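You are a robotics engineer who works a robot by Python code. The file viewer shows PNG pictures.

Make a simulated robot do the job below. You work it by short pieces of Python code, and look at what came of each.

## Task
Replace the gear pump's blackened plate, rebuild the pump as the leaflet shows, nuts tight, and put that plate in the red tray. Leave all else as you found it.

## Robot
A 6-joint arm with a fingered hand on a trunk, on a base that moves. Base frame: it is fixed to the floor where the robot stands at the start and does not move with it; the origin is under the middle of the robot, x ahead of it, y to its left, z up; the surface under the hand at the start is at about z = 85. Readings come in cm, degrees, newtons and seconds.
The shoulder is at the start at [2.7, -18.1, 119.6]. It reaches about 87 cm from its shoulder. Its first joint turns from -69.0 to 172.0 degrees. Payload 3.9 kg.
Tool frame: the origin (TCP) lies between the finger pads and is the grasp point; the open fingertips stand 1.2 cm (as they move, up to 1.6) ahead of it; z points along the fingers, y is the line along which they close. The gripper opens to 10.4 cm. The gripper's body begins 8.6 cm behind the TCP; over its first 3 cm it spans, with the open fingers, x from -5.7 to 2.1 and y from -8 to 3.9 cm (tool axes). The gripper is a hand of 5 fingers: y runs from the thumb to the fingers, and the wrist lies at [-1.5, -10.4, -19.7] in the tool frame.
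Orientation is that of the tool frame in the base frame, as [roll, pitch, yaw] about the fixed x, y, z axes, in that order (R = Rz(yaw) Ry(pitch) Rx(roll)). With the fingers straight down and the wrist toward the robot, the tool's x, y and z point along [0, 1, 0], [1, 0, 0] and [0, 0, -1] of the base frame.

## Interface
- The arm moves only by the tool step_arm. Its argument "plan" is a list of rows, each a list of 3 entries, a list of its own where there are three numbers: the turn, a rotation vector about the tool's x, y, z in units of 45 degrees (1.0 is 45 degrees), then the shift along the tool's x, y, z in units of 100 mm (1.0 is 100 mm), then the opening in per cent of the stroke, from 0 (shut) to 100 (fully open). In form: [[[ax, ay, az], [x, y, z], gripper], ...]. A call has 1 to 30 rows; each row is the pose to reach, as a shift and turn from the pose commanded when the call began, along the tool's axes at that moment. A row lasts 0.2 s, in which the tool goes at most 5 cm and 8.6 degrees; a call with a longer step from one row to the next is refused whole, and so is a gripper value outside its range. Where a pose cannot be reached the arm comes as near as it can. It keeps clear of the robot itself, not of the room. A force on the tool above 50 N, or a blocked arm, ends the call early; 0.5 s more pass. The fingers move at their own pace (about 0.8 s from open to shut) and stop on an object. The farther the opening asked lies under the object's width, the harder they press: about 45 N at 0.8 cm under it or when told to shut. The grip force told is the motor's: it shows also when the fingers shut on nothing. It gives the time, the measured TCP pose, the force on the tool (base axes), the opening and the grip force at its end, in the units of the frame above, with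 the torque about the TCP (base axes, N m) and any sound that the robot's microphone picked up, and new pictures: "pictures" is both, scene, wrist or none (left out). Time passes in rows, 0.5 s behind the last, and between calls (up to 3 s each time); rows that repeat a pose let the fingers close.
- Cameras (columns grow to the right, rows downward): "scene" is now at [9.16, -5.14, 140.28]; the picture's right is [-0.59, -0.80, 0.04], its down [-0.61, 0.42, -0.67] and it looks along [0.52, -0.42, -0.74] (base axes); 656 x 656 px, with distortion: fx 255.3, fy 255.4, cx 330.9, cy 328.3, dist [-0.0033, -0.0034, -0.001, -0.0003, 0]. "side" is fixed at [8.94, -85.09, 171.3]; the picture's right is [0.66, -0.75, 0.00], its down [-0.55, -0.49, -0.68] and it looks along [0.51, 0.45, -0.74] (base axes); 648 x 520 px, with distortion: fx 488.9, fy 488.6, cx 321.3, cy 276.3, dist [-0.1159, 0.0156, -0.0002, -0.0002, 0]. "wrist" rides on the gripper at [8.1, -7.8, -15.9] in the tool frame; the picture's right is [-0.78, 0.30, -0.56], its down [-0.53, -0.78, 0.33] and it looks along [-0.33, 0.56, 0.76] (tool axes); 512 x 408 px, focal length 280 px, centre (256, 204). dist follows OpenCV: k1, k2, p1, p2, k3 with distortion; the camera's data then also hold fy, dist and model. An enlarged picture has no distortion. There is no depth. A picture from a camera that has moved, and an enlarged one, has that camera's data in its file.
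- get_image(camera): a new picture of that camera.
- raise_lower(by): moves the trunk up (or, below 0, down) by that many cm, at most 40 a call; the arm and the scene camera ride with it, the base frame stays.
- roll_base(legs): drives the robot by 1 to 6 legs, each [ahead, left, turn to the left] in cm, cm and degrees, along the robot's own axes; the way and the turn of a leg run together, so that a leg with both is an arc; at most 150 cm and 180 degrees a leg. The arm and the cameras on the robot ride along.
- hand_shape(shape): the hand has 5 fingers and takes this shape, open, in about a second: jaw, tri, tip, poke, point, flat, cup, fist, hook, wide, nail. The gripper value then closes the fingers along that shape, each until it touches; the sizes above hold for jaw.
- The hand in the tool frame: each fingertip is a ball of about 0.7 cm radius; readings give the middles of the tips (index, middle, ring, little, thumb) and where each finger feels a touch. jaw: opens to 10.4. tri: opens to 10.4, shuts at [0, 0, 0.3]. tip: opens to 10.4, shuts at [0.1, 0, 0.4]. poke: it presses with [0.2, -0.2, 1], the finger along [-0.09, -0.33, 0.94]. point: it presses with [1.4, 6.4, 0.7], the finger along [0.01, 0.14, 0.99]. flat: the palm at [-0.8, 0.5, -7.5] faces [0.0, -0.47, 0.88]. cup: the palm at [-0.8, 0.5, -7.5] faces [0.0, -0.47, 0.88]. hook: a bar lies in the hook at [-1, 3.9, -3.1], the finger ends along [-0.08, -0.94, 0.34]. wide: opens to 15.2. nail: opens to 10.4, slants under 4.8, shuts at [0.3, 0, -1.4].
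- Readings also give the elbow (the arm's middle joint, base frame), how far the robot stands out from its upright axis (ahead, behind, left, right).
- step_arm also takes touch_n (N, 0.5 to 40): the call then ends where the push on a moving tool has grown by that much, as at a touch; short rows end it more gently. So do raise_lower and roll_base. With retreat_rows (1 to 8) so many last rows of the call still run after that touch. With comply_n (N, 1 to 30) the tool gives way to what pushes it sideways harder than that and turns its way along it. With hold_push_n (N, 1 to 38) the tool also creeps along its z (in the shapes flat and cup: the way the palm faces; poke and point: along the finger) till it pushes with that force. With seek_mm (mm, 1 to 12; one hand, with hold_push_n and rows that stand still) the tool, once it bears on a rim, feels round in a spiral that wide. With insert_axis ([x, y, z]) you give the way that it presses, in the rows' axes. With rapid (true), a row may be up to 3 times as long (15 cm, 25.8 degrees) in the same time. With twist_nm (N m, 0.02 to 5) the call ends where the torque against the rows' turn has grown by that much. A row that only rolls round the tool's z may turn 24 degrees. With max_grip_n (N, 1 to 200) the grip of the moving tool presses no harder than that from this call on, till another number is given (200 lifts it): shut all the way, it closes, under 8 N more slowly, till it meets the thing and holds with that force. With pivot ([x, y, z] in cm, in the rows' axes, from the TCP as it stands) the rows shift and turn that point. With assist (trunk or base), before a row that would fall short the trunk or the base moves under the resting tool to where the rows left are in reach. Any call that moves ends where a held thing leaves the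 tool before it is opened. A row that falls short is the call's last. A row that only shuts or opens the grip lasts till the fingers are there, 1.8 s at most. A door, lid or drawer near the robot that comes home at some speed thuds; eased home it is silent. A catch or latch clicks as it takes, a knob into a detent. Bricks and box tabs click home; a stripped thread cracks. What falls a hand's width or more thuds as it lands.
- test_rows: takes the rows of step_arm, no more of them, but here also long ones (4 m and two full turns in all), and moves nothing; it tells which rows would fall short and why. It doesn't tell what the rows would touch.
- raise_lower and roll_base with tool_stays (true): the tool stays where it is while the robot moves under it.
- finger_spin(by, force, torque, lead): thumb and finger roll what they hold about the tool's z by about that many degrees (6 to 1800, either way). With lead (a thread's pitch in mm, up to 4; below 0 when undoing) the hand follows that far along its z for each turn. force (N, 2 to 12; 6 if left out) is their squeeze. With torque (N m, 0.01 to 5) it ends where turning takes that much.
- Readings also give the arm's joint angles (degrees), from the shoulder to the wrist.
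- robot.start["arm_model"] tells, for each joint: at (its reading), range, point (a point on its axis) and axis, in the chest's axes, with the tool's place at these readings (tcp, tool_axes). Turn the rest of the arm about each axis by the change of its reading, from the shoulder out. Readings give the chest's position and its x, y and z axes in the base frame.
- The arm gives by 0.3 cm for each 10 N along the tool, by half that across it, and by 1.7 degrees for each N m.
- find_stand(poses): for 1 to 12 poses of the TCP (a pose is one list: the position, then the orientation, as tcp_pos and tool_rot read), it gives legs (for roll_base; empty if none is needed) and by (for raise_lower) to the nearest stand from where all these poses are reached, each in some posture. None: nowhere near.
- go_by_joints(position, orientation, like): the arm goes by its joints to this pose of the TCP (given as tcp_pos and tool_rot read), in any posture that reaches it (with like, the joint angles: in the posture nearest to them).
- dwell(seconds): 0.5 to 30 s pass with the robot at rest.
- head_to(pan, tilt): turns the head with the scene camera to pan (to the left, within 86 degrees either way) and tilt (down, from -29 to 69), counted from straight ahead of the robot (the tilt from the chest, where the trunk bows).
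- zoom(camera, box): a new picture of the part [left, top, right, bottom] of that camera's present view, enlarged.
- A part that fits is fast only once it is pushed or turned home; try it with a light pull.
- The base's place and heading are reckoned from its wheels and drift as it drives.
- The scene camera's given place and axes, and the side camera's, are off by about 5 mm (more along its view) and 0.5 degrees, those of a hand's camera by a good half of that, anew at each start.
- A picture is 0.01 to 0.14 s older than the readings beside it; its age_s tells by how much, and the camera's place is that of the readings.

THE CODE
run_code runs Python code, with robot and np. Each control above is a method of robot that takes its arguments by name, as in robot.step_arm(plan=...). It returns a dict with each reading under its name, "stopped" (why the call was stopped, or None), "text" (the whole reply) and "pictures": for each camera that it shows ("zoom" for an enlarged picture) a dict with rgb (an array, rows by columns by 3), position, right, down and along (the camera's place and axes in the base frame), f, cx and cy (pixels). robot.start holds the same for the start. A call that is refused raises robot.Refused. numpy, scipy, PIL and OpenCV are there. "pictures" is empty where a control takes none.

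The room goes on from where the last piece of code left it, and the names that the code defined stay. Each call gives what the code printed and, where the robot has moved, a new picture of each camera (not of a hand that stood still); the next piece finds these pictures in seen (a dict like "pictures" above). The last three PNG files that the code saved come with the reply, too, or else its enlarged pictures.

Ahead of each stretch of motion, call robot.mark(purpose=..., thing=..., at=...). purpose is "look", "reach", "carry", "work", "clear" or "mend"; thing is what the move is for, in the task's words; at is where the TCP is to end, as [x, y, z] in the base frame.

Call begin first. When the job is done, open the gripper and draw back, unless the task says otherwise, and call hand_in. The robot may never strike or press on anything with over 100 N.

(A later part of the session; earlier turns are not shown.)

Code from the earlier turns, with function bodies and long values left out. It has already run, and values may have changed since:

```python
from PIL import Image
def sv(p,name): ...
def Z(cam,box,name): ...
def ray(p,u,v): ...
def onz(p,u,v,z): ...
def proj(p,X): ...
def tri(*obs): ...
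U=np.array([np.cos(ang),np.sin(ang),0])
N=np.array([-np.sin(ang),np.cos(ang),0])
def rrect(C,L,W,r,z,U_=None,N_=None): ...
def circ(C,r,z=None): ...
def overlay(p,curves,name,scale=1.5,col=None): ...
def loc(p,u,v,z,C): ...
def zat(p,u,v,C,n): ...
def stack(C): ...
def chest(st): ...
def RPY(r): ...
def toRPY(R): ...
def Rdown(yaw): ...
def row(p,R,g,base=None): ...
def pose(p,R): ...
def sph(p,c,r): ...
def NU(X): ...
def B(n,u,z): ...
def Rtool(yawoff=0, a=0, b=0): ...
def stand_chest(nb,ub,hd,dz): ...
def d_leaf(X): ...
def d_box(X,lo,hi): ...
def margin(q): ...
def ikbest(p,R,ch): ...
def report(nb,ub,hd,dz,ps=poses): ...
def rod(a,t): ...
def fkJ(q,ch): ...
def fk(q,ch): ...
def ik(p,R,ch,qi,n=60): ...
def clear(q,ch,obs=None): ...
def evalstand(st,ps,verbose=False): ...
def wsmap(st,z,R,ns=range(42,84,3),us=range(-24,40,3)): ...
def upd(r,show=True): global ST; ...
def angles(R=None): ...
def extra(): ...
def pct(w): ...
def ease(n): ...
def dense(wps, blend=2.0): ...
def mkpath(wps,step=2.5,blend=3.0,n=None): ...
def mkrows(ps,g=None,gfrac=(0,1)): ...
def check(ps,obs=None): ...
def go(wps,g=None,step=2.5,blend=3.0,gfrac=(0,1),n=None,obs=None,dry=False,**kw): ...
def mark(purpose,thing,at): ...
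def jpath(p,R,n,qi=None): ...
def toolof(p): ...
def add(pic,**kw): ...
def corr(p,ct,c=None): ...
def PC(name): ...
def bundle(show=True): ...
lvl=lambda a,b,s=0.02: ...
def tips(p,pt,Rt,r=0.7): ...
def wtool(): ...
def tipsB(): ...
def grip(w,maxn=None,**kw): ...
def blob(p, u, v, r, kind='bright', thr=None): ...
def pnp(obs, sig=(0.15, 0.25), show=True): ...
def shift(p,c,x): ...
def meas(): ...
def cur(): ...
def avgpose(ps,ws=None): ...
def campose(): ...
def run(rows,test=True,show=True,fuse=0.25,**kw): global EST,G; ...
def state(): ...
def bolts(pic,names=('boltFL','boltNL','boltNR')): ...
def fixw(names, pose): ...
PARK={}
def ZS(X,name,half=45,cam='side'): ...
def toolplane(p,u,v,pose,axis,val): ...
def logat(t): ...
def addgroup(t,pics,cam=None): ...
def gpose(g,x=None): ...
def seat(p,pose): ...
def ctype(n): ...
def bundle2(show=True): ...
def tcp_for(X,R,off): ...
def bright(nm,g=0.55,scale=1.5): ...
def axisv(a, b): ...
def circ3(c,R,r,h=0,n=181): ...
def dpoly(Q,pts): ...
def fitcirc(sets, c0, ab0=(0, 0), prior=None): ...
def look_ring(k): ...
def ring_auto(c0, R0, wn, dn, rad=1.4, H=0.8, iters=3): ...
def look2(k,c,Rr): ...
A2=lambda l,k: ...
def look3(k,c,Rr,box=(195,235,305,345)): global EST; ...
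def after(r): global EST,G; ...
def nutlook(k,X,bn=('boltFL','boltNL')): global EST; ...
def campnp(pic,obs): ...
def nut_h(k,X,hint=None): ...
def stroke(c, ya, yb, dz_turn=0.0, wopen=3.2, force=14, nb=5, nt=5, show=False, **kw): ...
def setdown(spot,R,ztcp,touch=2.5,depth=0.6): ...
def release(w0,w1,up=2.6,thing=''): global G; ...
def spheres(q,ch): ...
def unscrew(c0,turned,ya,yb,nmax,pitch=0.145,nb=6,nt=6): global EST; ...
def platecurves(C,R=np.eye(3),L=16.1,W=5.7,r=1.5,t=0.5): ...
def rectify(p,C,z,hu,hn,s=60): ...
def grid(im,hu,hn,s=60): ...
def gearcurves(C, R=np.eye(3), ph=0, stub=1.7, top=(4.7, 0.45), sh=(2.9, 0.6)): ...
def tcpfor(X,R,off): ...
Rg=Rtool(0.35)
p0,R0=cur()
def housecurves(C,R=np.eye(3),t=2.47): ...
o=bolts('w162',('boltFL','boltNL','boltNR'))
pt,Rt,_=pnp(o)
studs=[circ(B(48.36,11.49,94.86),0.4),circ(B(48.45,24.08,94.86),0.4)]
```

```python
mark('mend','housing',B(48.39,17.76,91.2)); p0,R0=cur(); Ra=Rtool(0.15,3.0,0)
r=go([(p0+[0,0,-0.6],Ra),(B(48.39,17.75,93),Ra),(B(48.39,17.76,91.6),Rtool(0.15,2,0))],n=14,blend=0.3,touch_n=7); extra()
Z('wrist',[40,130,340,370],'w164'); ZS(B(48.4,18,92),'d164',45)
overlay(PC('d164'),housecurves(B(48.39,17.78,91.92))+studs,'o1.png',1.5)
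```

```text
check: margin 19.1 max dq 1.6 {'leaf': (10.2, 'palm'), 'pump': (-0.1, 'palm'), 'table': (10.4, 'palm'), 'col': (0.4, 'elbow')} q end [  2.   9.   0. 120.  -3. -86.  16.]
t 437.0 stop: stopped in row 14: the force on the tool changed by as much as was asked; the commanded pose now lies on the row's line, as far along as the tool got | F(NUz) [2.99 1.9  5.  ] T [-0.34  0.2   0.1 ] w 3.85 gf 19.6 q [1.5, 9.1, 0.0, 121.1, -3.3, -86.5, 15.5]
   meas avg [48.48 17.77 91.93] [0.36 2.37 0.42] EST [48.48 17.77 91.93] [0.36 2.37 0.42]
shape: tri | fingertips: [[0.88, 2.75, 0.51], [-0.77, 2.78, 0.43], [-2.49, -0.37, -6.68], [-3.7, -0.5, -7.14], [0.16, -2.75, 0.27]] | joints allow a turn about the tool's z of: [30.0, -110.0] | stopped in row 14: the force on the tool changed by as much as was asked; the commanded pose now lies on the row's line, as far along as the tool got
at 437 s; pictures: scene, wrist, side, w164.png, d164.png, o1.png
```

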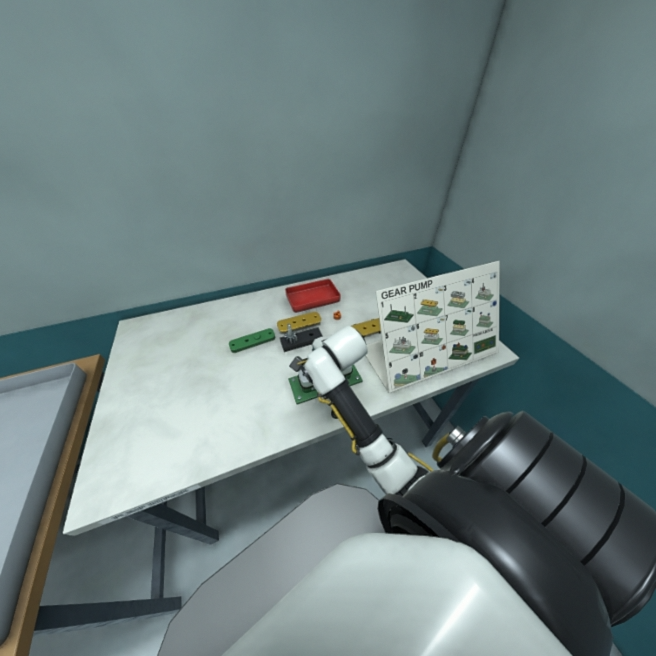

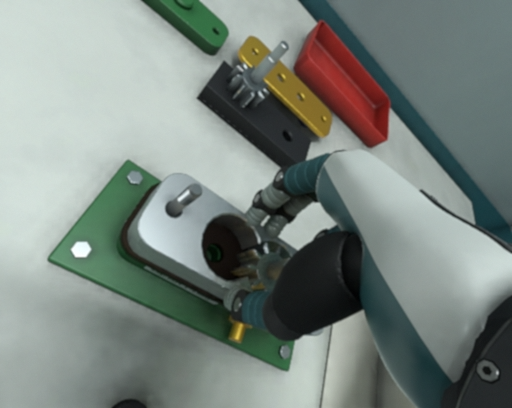

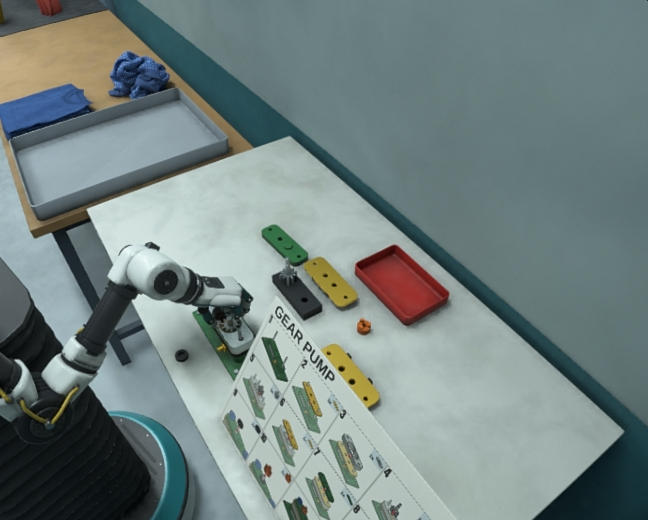

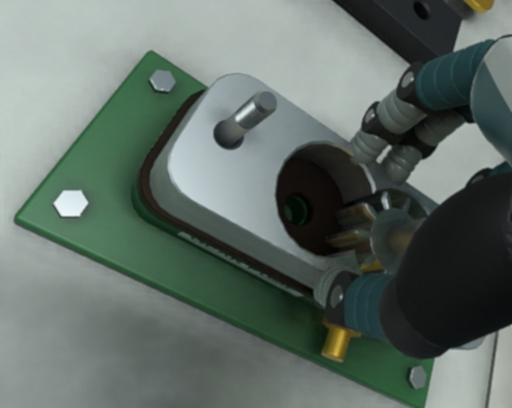

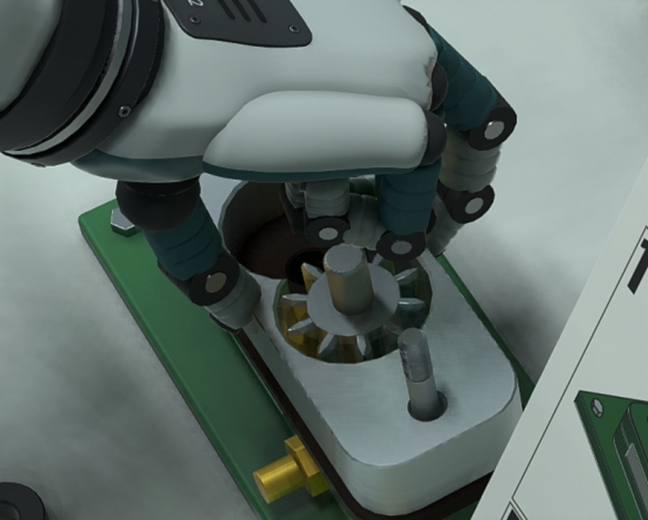

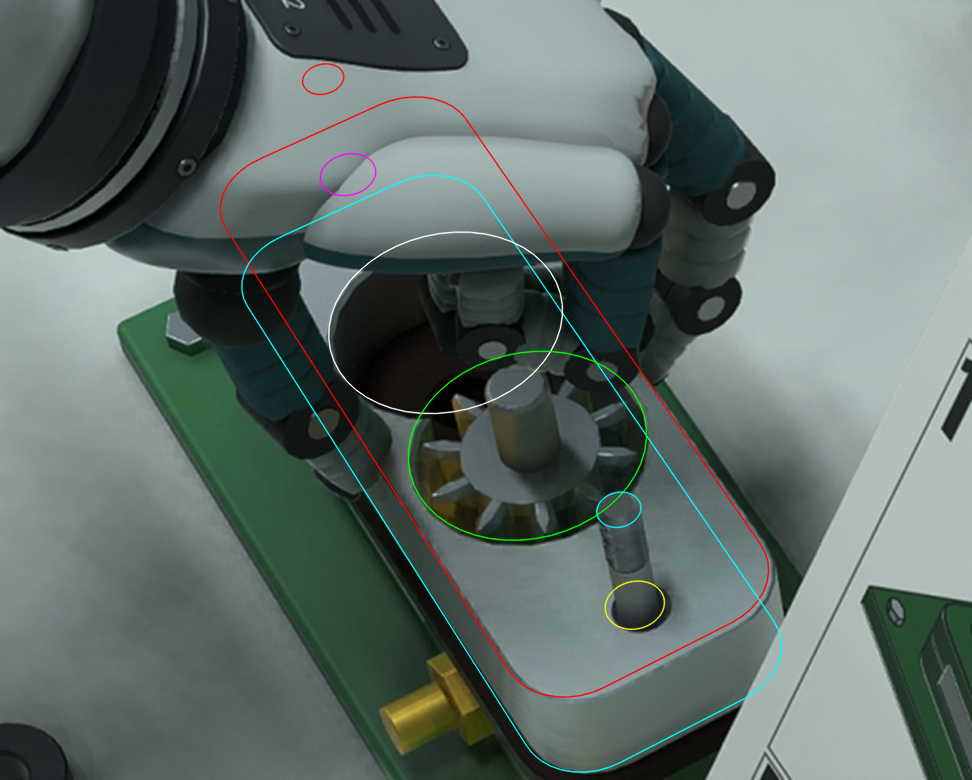

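```python
p0,R0=cur(); gH=B(48.41,17.8,90.95); Rg=Rtool(0.15)
r=run([row(p0,R0,pct(5.0)),row(p0,R0,pct(6.1)),row(p0*0.7+gH*0.3,Rtool(0.2,1.5,0.2),pct(6.1)),row(p0*0.2+gH*0.8,Rtool(0.15,0.3,0),pct(6.1)),row(gH,Rg,pct(6.1))]); extra()
Z('wrist',[40,130,340,370],'w165'); o=bolts('w165',('boltFL','boltNL')); pt,Rt,_=pnp(o); fixw(['w165'],(pt,Rt)); ZS(B(48.4,18,92),'d165',45)
overlay(PC('d165'),housecurves(B(48.44,17.85,91.92))+studs,'o1.png',1.5); overlay(PC('w165'),housecurves(B(48.44,17.85,91.92))+studs,'o2.png',1.6)
```

```text
t 440.0 stop: None | F(NUz) [-0.29  0.08 -0.4 ] T [ 0.    0.01 -0.02] w 6.24 gf 0.1 q [-0.1, 11.5, 0.0, 120.7, 0.7, -84.6, 18.6]
   meas avg [48.28 17.75 90.84] [ 0.16 -0.27 -0.35] EST [48.38 17.79 90.92] [ 0.15 -0.07 -0.09]
shape: tri | fingertips: [[0.88, 3.74, 0.4], [-0.8, 3.8, 0.49], [-2.4, -0.71, -5.52], [-3.5, -0.85, -6.26], [0.01, -3.87, 0.28]] | joints allow a turn about the tool's z of: [90.0, -110.0]
pnp [48.27 17.8  90.82] [ 0.11 -0.23 -0.36] by cam [48.24 17.66 90.75] read [48.38 17.79 90.92] res [ 0.   -0.01  0.    0.01]
at 440 s; pictures: scene, wrist, side, d165.png, o1.png, o2.png
```

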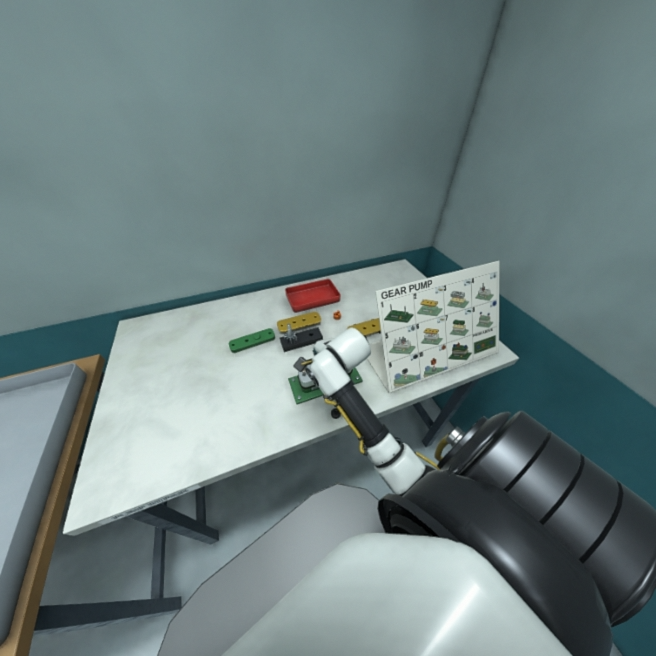

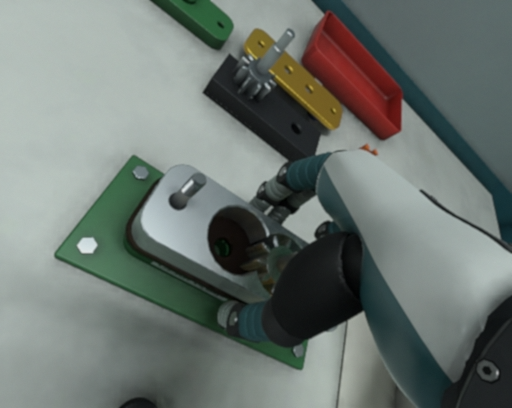

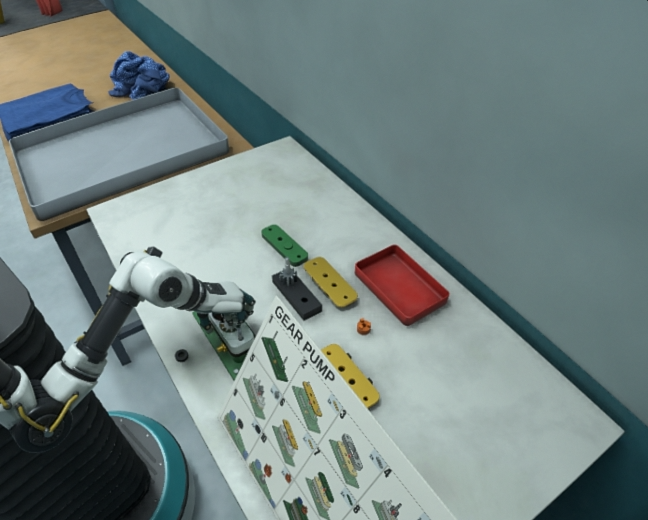

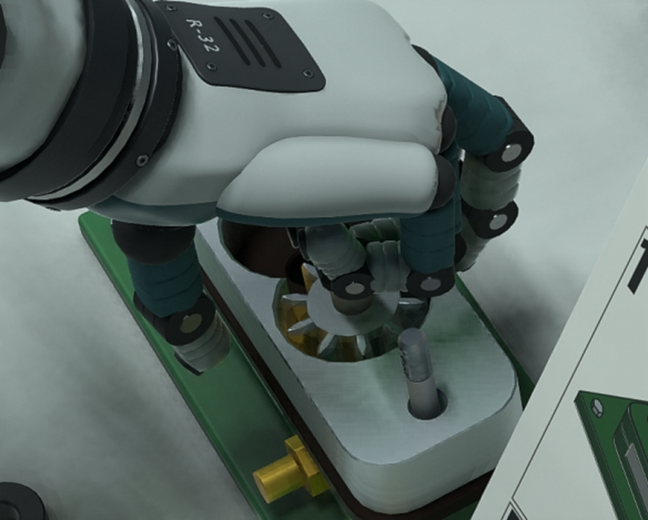

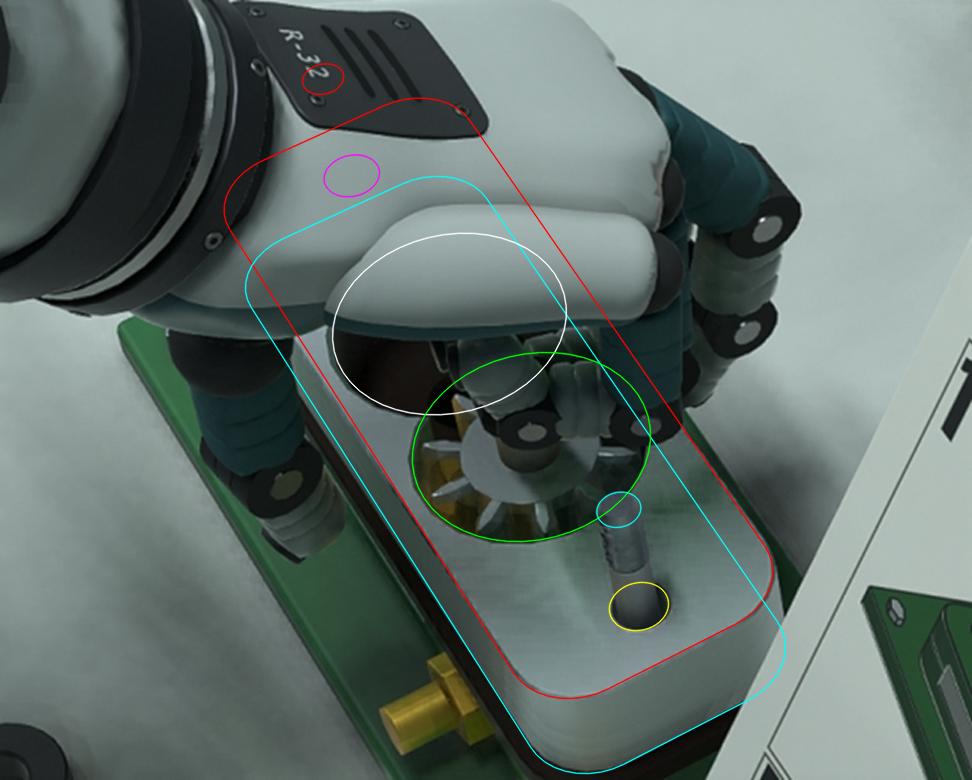

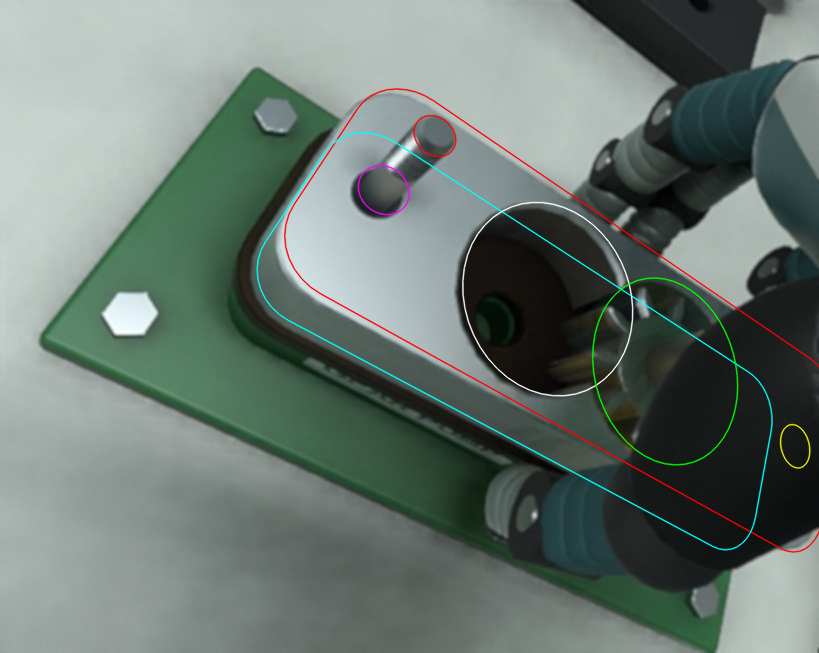

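```python
EST=(pt,Rt); gH=B(48.39,17.82,91.0); Rg=Rtool(0.45)
r=run([row(gH,Rg,pct(6.1)),row(gH,Rg,0),row(gH,Rg,0),row(gH,Rg,0)],max_grip_n=18); extra()
mark('carry','housing',B(64,-0.5,86.8)); p0,R0=cur()
r=run([row(p0+[0,0,z],Rg,0) for z in (0.05,0.25,0.6,1.1,1.6,2.0,2.2)],touch_n=9); extra()
Z('wrist',[40,130,340,370],'w166'); o=bolts('w166',('boltFL','boltNL')); pt,Rt,_=pnp(o); fixw(['w166'],(pt,Rt)); ZS(B(48.4,18,92),'d166',45)
zz=91.92+pt[2]-91.0
overlay(PC('d166'),housecurves(B(48.40,17.82,zz))+studs,'o1.png',1.5); overlay(PC('w166'),housecurves(B(48.4,17.82,zz))+studs,'o2.png',1.6)
```

```text
t 441.6 stop: None | F(NUz) [ 0.7 -0.5  2.7] T [-0.    0.03 -0.03] w 4.04 gf 17.9 q [0.0, 11.6, 0.0, 120.8, 0.8, -84.1, 18.3]
   meas avg [48.54 17.73 91.11] [ 0.67 -0.19  0.34] EST [48.43 17.8  91.03] [ 0.5  -0.05  0.09]
mean force: [0.52, 0.01, 1.13] | shape: tri | fingertips: [[0.83, 2.64, 0.38], [-0.88, 2.77, 0.29], [-2.53, -0.71, -6.2], [-3.55, -0.82, -6.7], [0.08, -2.92, 0.28]] | touch: [[0.77, 2.58, 0.39], [-0.72, 2.56, 0.83], -, -, [0.0, -2.75, 0.19]] | joints allow a turn about the tool's z of: [90.0, -110.0]
t 443.4 stop: None | F(NUz) [ 2.91  0.06 -3.6 ] T [-0.01  0.04 -0.03] w 3.89 gf 18.3 q [1.6, 12.3, 0.0, 123.4, 1.5, -88.6, 18.4]
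   meas avg [48.33 17.82 93.11] [ 0.5  -0.07  0.06] EST [48.43 17.8  93.23] [ 0.45 -0.   -0.  ]
shape: tri | fingertips: [[0.9, 2.71, 0.35], [-0.86, 2.79, 0.34], [-2.49, -0.36, -6.61], [-3.6, -0.61, -7.09], [0.07, -2.84, 0.27]] | touch: [[0.97, 2.67, 0.41], [-0.71, 2.63, 0.8], -, -, [0.17, -2.71, 0.32]] | joints allow a turn about the tool's z of: [80.0, -110.0]
pnp [48.4  17.81 93.16] [ 0.54 -0.03  0.02] by cam [48.35 17.79 93.16] read [48.43 17.8  93.23] res [-0.  0.  0. -0.]
at 443 s; pictures: scene, wrist, side, d166.png, o1.png, o2.png
```

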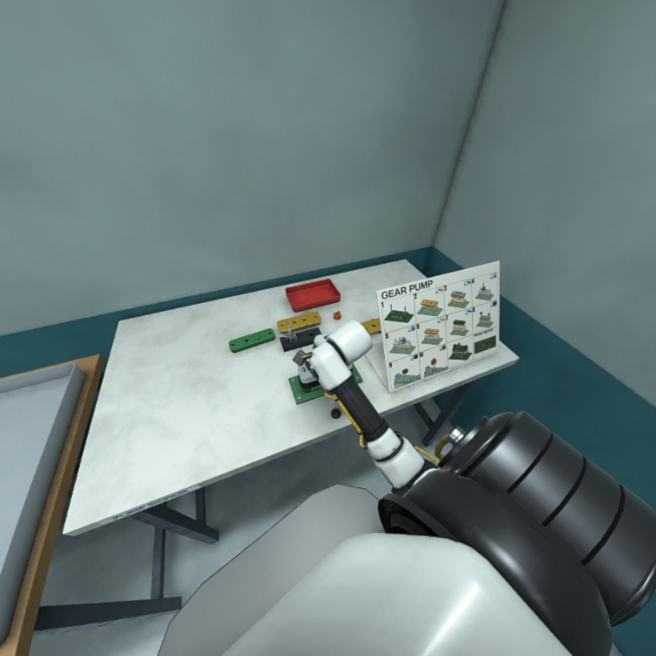

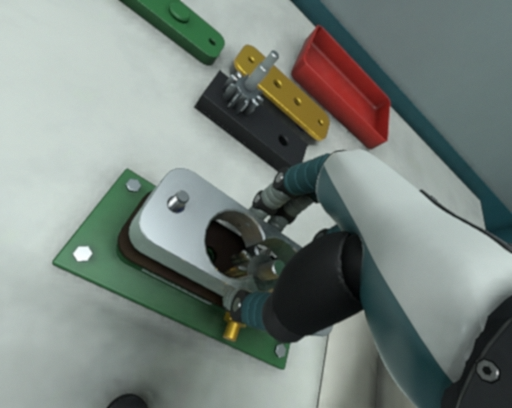

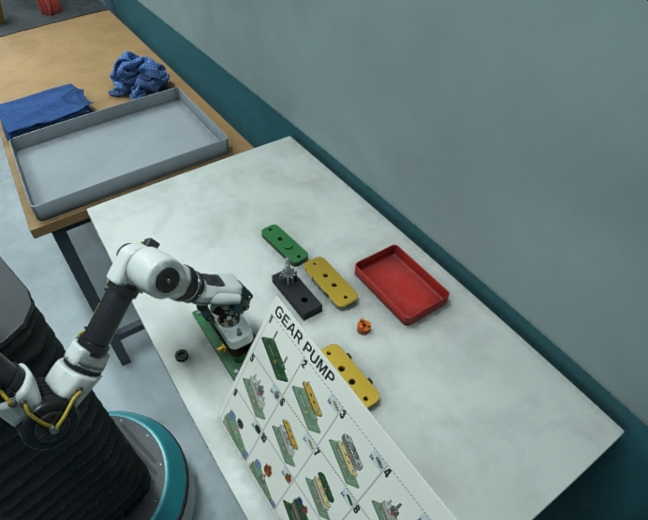

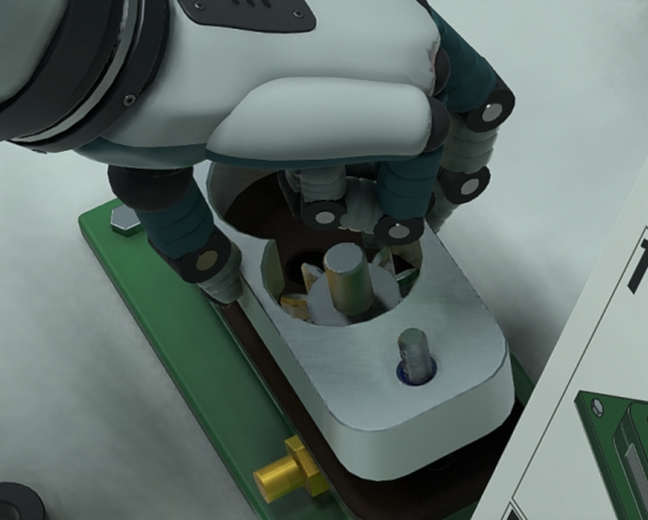

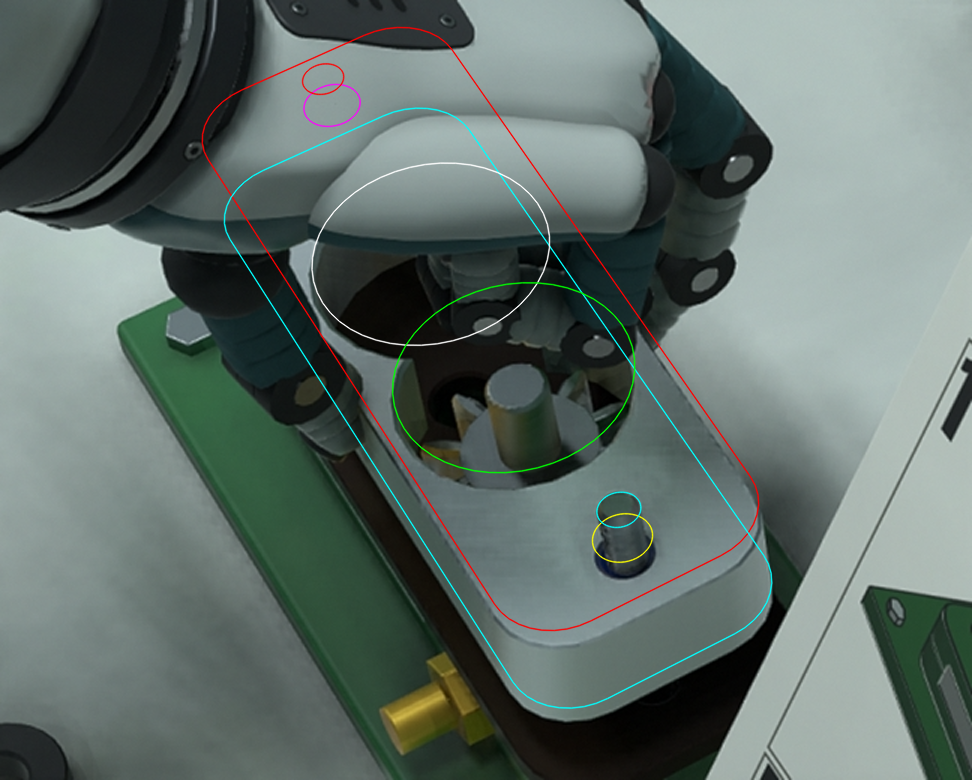

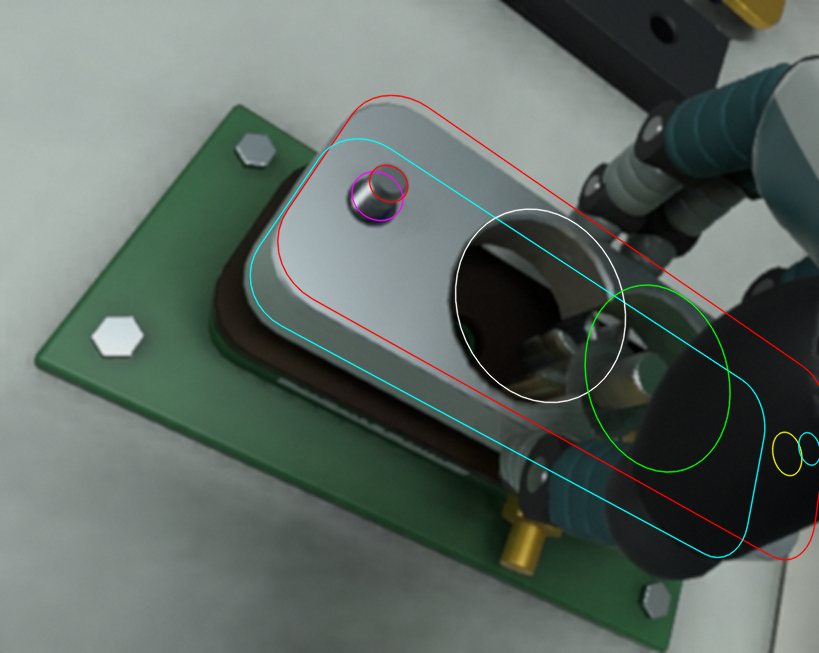

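```python
p0,R0=cur()
r=run([row(p0+0.06*N*min(1,z/0.4)+[0,0,z],R0,0) for z in (0.1,0.4,0.8,1.2,1.6,1.9,2.0)],comply_n=2,touch_n=6); extra()
Z('wrist',[40,130,340,370],'w167'); o=bolts('w167',('boltFL','boltNL','boltNR')); pt,Rt,_=pnp(o); fixw(['w167'],(pt,Rt)); ZS(B(48.4,18,93),'d167',45)
zz=93.75+pt[2]-93.16
overlay(PC('d167'),housecurves(B(48.40,17.82,zz))+studs,'o1.png',1.5); overlay(PC('w167'),housecurves(B(48.4,17.82,zz))+studs,'o2.png',1.6)
```

```text
t 445.2 stop: None | F(NUz) [ 1.11 -0.09 -3.2 ] T [0.01 0.02 0.  ] w 3.84 gf 17.5 q [3.6, 13.1, 0.0, 125.4, 2.4, -92.6, 18.7]
   meas avg [48.43 17.84 95.17] [ 0.51 -0.06  0.01] EST [48.43 17.84 95.17] [ 0.51 -0.06  0.01]
shape: tri | fingertips: [[0.9, 2.71, 0.35], [-0.9, 2.7, 0.31], [-2.49, -0.36, -6.61], [-3.6, -0.61, -7.09], [0.11, -2.95, 0.27]] | touch: [[0.92, 2.66, 0.4], [-0.67, 2.6, 0.7], -, -, [0.08, -2.68, 0.32]] | joints allow a turn about the tool's z of: [80.0, -110.0]
pnp [48.46 17.82 95.15] [ 0.56 -0.1   0.02] by cam [48.53 17.88 95.15] read [48.43 17.84 95.17] res [-0.   -0.01  0.    0.   -0.    0.  ]
at 445 s; pictures: scene, wrist, side, d167.png, o1.png, o2.png
```

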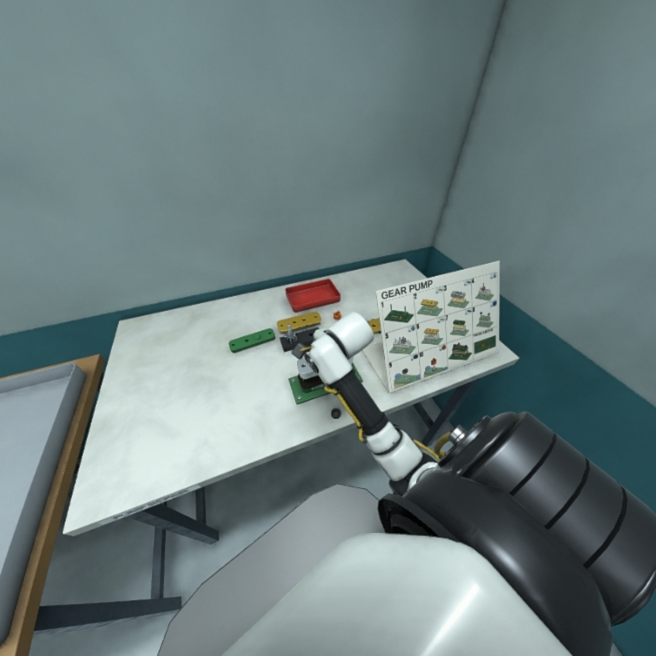

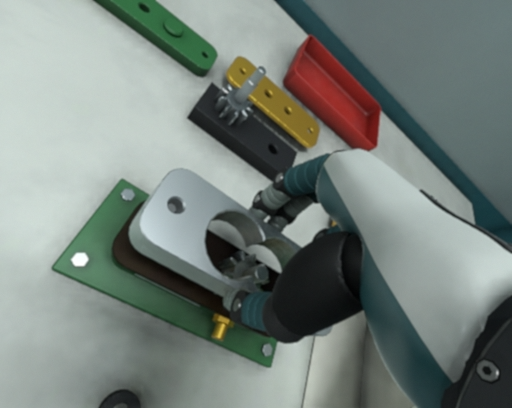

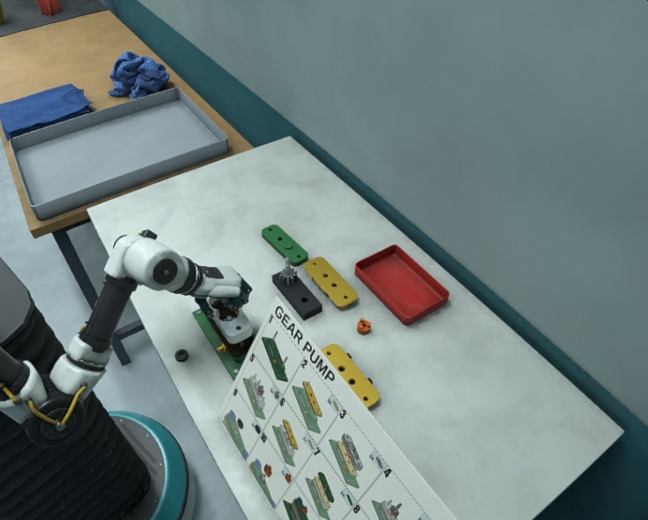

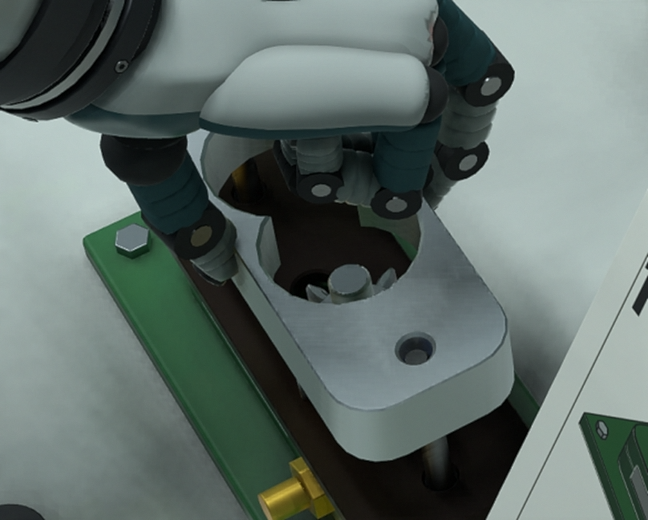

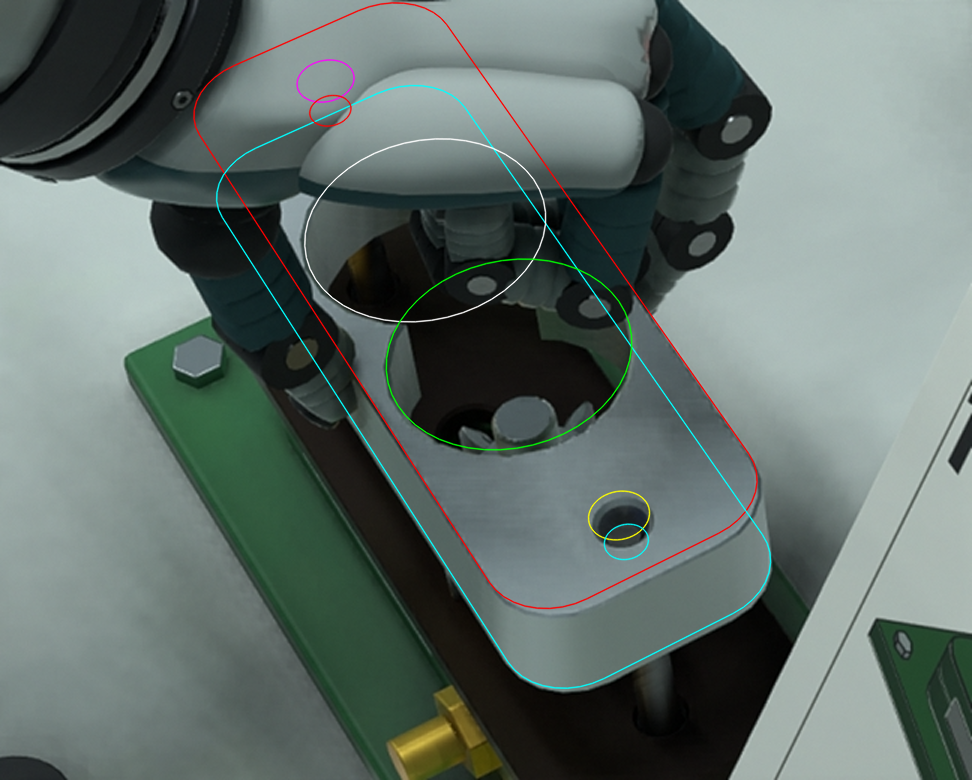

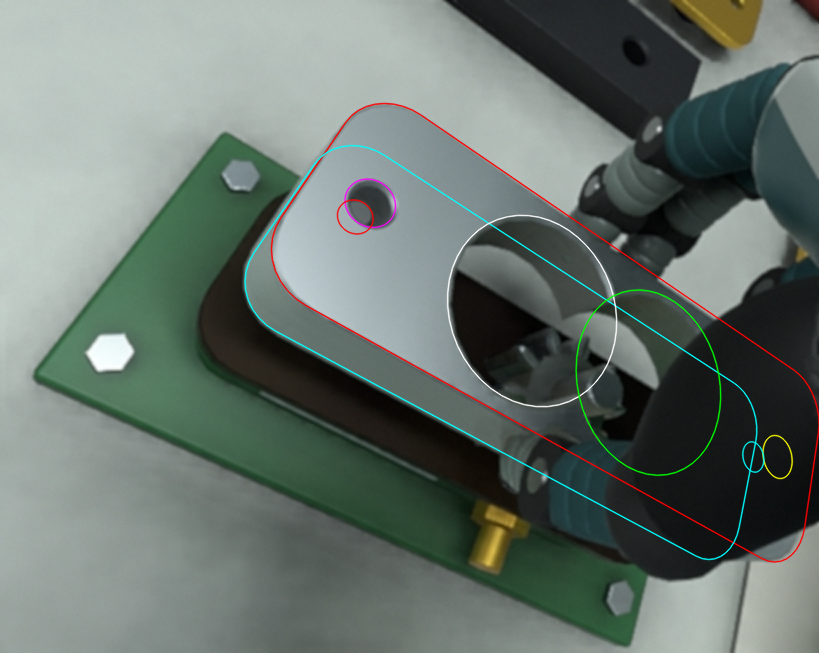

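```python
p0,R0=cur()
r=run([row(p0+[0,0,z],R0,0) for z in (0.15,0.55,1.05,1.55,2.05,2.4,2.5)],comply_n=2,touch_n=6); extra()
if not r['stopped']:
    spot=B(63.6,-0.6,86.9); Rp=Rtool(5); p0,R0=cur()
    wps=[(B(56,13.5,98),Rtool(1)),(B(63,-0.3,96),Rp),(spot+[0,0,3.5],Rp),(spot+[0,0,1.0],Rp)]
    ps=go(wps,blend=3.0,step=2.0,dry=True)
    print([tuple(np.round(NU(p),1)) for p,R in ps[::2]])
Z('wrist',[40,130,340,370],'w168'); ZS(B(48.4,18,93),'d168',45)
```

```text
t 447.1 stop: None | F(NUz) [-0.91 -0.69 -2.4 ] T [0.04 0.01 0.  ] w 3.87 gf 18.4 q [6.2, 14.1, 0.0, 127.8, 3.7, -97.6, 19.0]
   meas avg [48.36 17.94 97.66] [ 0.6  -0.04 -0.07] EST [48.36 17.94 97.66] [ 0.6  -0.04 -0.07]
shape: tri | fingertips: [[0.9, 2.71, 0.35], [-0.9, 2.7, 0.31], [-2.49, -0.36, -6.61], [-3.6, -0.61, -7.09], [0.11, -2.95, 0.27]] | touch: [[0.86, 2.58, 0.37], [-0.7, 2.57, 0.69], -, -, [0.12, -2.76, 0.29]] | joints allow a turn about the tool's z of: [70.0, -110.0]
check: margin 10.8 max dq 3.8 {'leaf': (10.1, 'palm'), 'pump': (5.7, 'palm'), 'table': (6.7, 'palm'), 'col': (-0.8, 'elbow')} q end [ 32. -11.   0.  69. -19. -65.  15.]
every row is in reach
[(np.float64(48.5), np.float64(17.9), np.float64(97.7)), (np.float64(49.5), np.float64(17.3), np.float64(97.7)), (np.float64(51.3), np.float64(16.2), np.float64(97.8)), (np.float64(53.7), np.float64(14.8), np.float64(97.9)), (np.float64(56.2), np.float64(12.7), np.float64(97.8)), (np.float64(58.0), np.float64(9.5), np.float64(97.4)), (np.float64(59.8), np.float64(6.0), np.float64(96.9)), (np.float64(61.5), np.float64(2.6), np.float64(96.4)), (np.float64(62.9), np.float64(0.1), np.float64(95.3)), (np.float64(63.4), np.float64(-0.5), np.float64(92.6)), (np.float64(63.6), np.float64(-0.6), np.float64(90.1)), (np.float64(63.6), np.float64(-0.6),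 np.float64(88.5)), (np.float64(63.6), np.float64(-0.6), np.float64(87.9))]
at 447 s; pictures: scene, wrist, side, w168.png, d168.png
```

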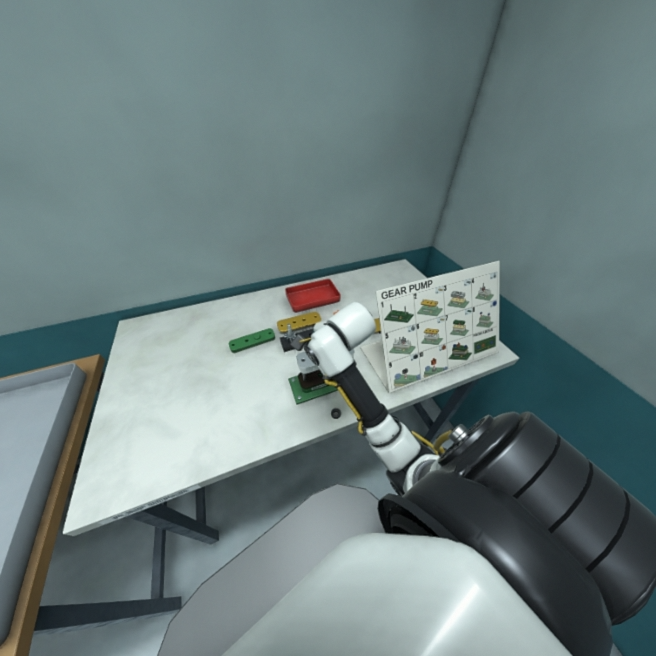

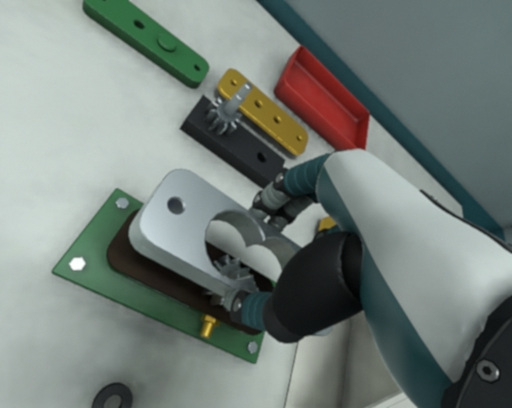

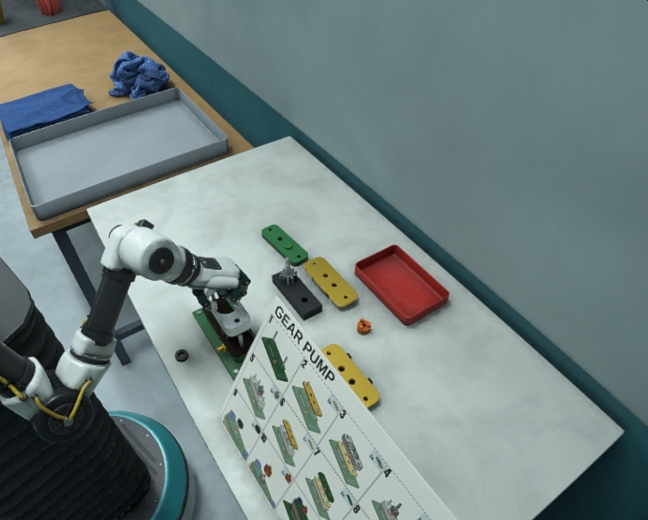

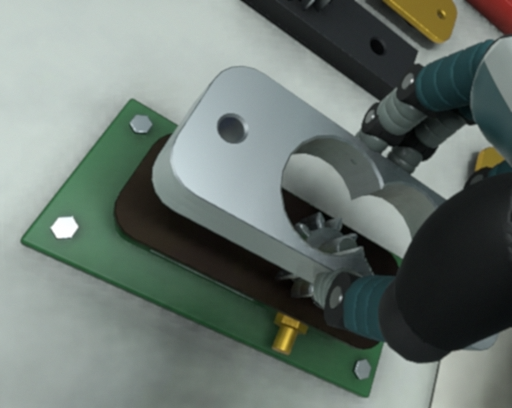

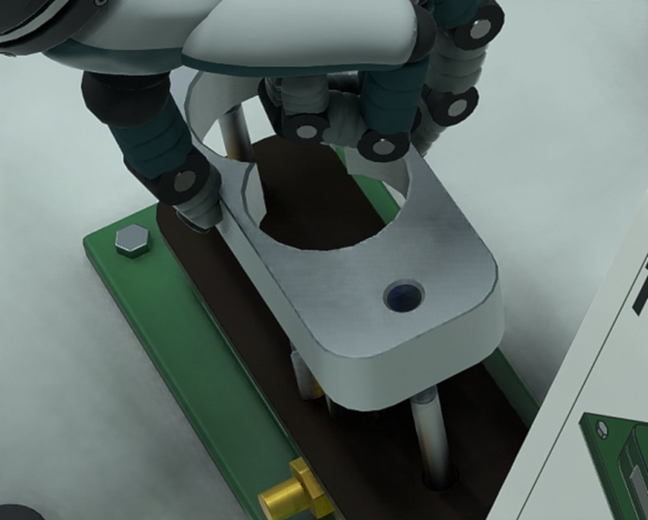

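```python
r=go(wps,blend=3.0,step=2.0); extra()
Z('wrist',[40,130,340,370],'w169')
setdown(spot,Rp,86.9,touch=3.2,depth=0.6)
PARK['housing']=cur(); print(NU(cur()[0]))
release(5.0,6.6,up=3.0,thing='housing')
Z('wrist',[40,130,340,370],'w170'); ZS(B(48.4,18,91),'d170',42)
C=B(48.43,19.6,0); Image.fromarray(grid(rectify(PC('d170'),C,91.85,4,3.5,80),4,3.5,80)).save('o1.png')
```

```text
check: margin 10.8 max dq 3.8 {'leaf': (10.1, 'palm'), 'pump': (5.7, 'palm'), 'table': (6.7, 'palm'), 'col': (-0.8, 'elbow')} q end [ 32. -11.   0.  69. -19. -65.  15.]
t 453.0 stop: None | F(NUz) [-1.7  -0.17 -2.9 ] T [-0.01  0.    0.  ] w 3.87 gf 18.1 q [31.5, -11.4, 0.0, 70.6, -19.1, -65.7, 15.0]
   meas avg [63.61 -0.79 87.92] [ 4.7  -0.21  0.06] EST [63.6 -0.6 87.9] [ 5. -0. -0.]
shape: tri | fingertips: [[0.9, 2.71, 0.35], [-0.9, 2.7, 0.31], [-2.49, -0.36, -6.61], [-3.6, -0.61, -7.09], [0.11, -2.95, 0.27]] | touch: [[0.95, 2.61, 0.44], [-0.71, 2.58, 0.78], -, -, [0.14, -2.73, 0.28]] | joints allow a turn about the tool's z of: [10.0, -90.0]
check: margin 12.0 max dq 1.3 {'leaf': (27.8, 'wrist'), 'pump': (7.7, 'wrist'), 'table': (5.1, 'palm'), 'col': (-0.6, 'upper')} q end [ 32. -11.   0.  67. -19. -62.  16.]
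t 454.9 stop: stopped in row 7: the force on the tool changed by as much as was asked; the commanded pose now lies on the row's line, as far along as the tool got | F(NUz) [-0.44 -0.09 -1.8 ] T [ 0.    0.01 -0.01] w 3.85 gf 17.9 q [31.3, -11.1, 0.0, 69.1, -19.1, -64.0, 15.5]
   meas avg [63.68 -0.69 86.9 ] [ 4.74 -0.16  0.12] EST [63.68 -0.69 86.9 ] [ 4.74 -0.16  0.12]
shape: tri | fingertips: [[0.91, 2.57, 0.34], [-0.9, 2.7, 0.31], [-2.49, -0.36, -6.61], [-3.6, -0.61, -7.09], [0.11, -2.95, 0.27]] | touch: [[0.94, 2.49, 0.37], [-0.73, 2.5, 0.79], -, -, [0.16, -2.71, 0.29]] | joints allow a turn about the tool's z of: [20.0, -80.0] | stopped in row 7: the force on the tool changed by as much as was asked; the commanded pose now lies on the row's line, as far along as the tool got
[63.68 -0.69 86.9 ]
t 457.4 stop: None | F(NUz) [-0.15 -0.17 -0.2 ] T [-0.02  0.01  0.  ] w 6.53 gf 0.0 q [32.3, -11.7, 0.0, 73.3, -18.9, -69.1, 14.0]
   meas avg [63.65 -0.78 90.02] [ 4.74 -0.21  0.12] EST [63.67 -0.71 89.93] [ 4.74 -0.17  0.12]
at 457 s; pictures: scene, wrist, side, w170.png, d170.png, o1.png
```

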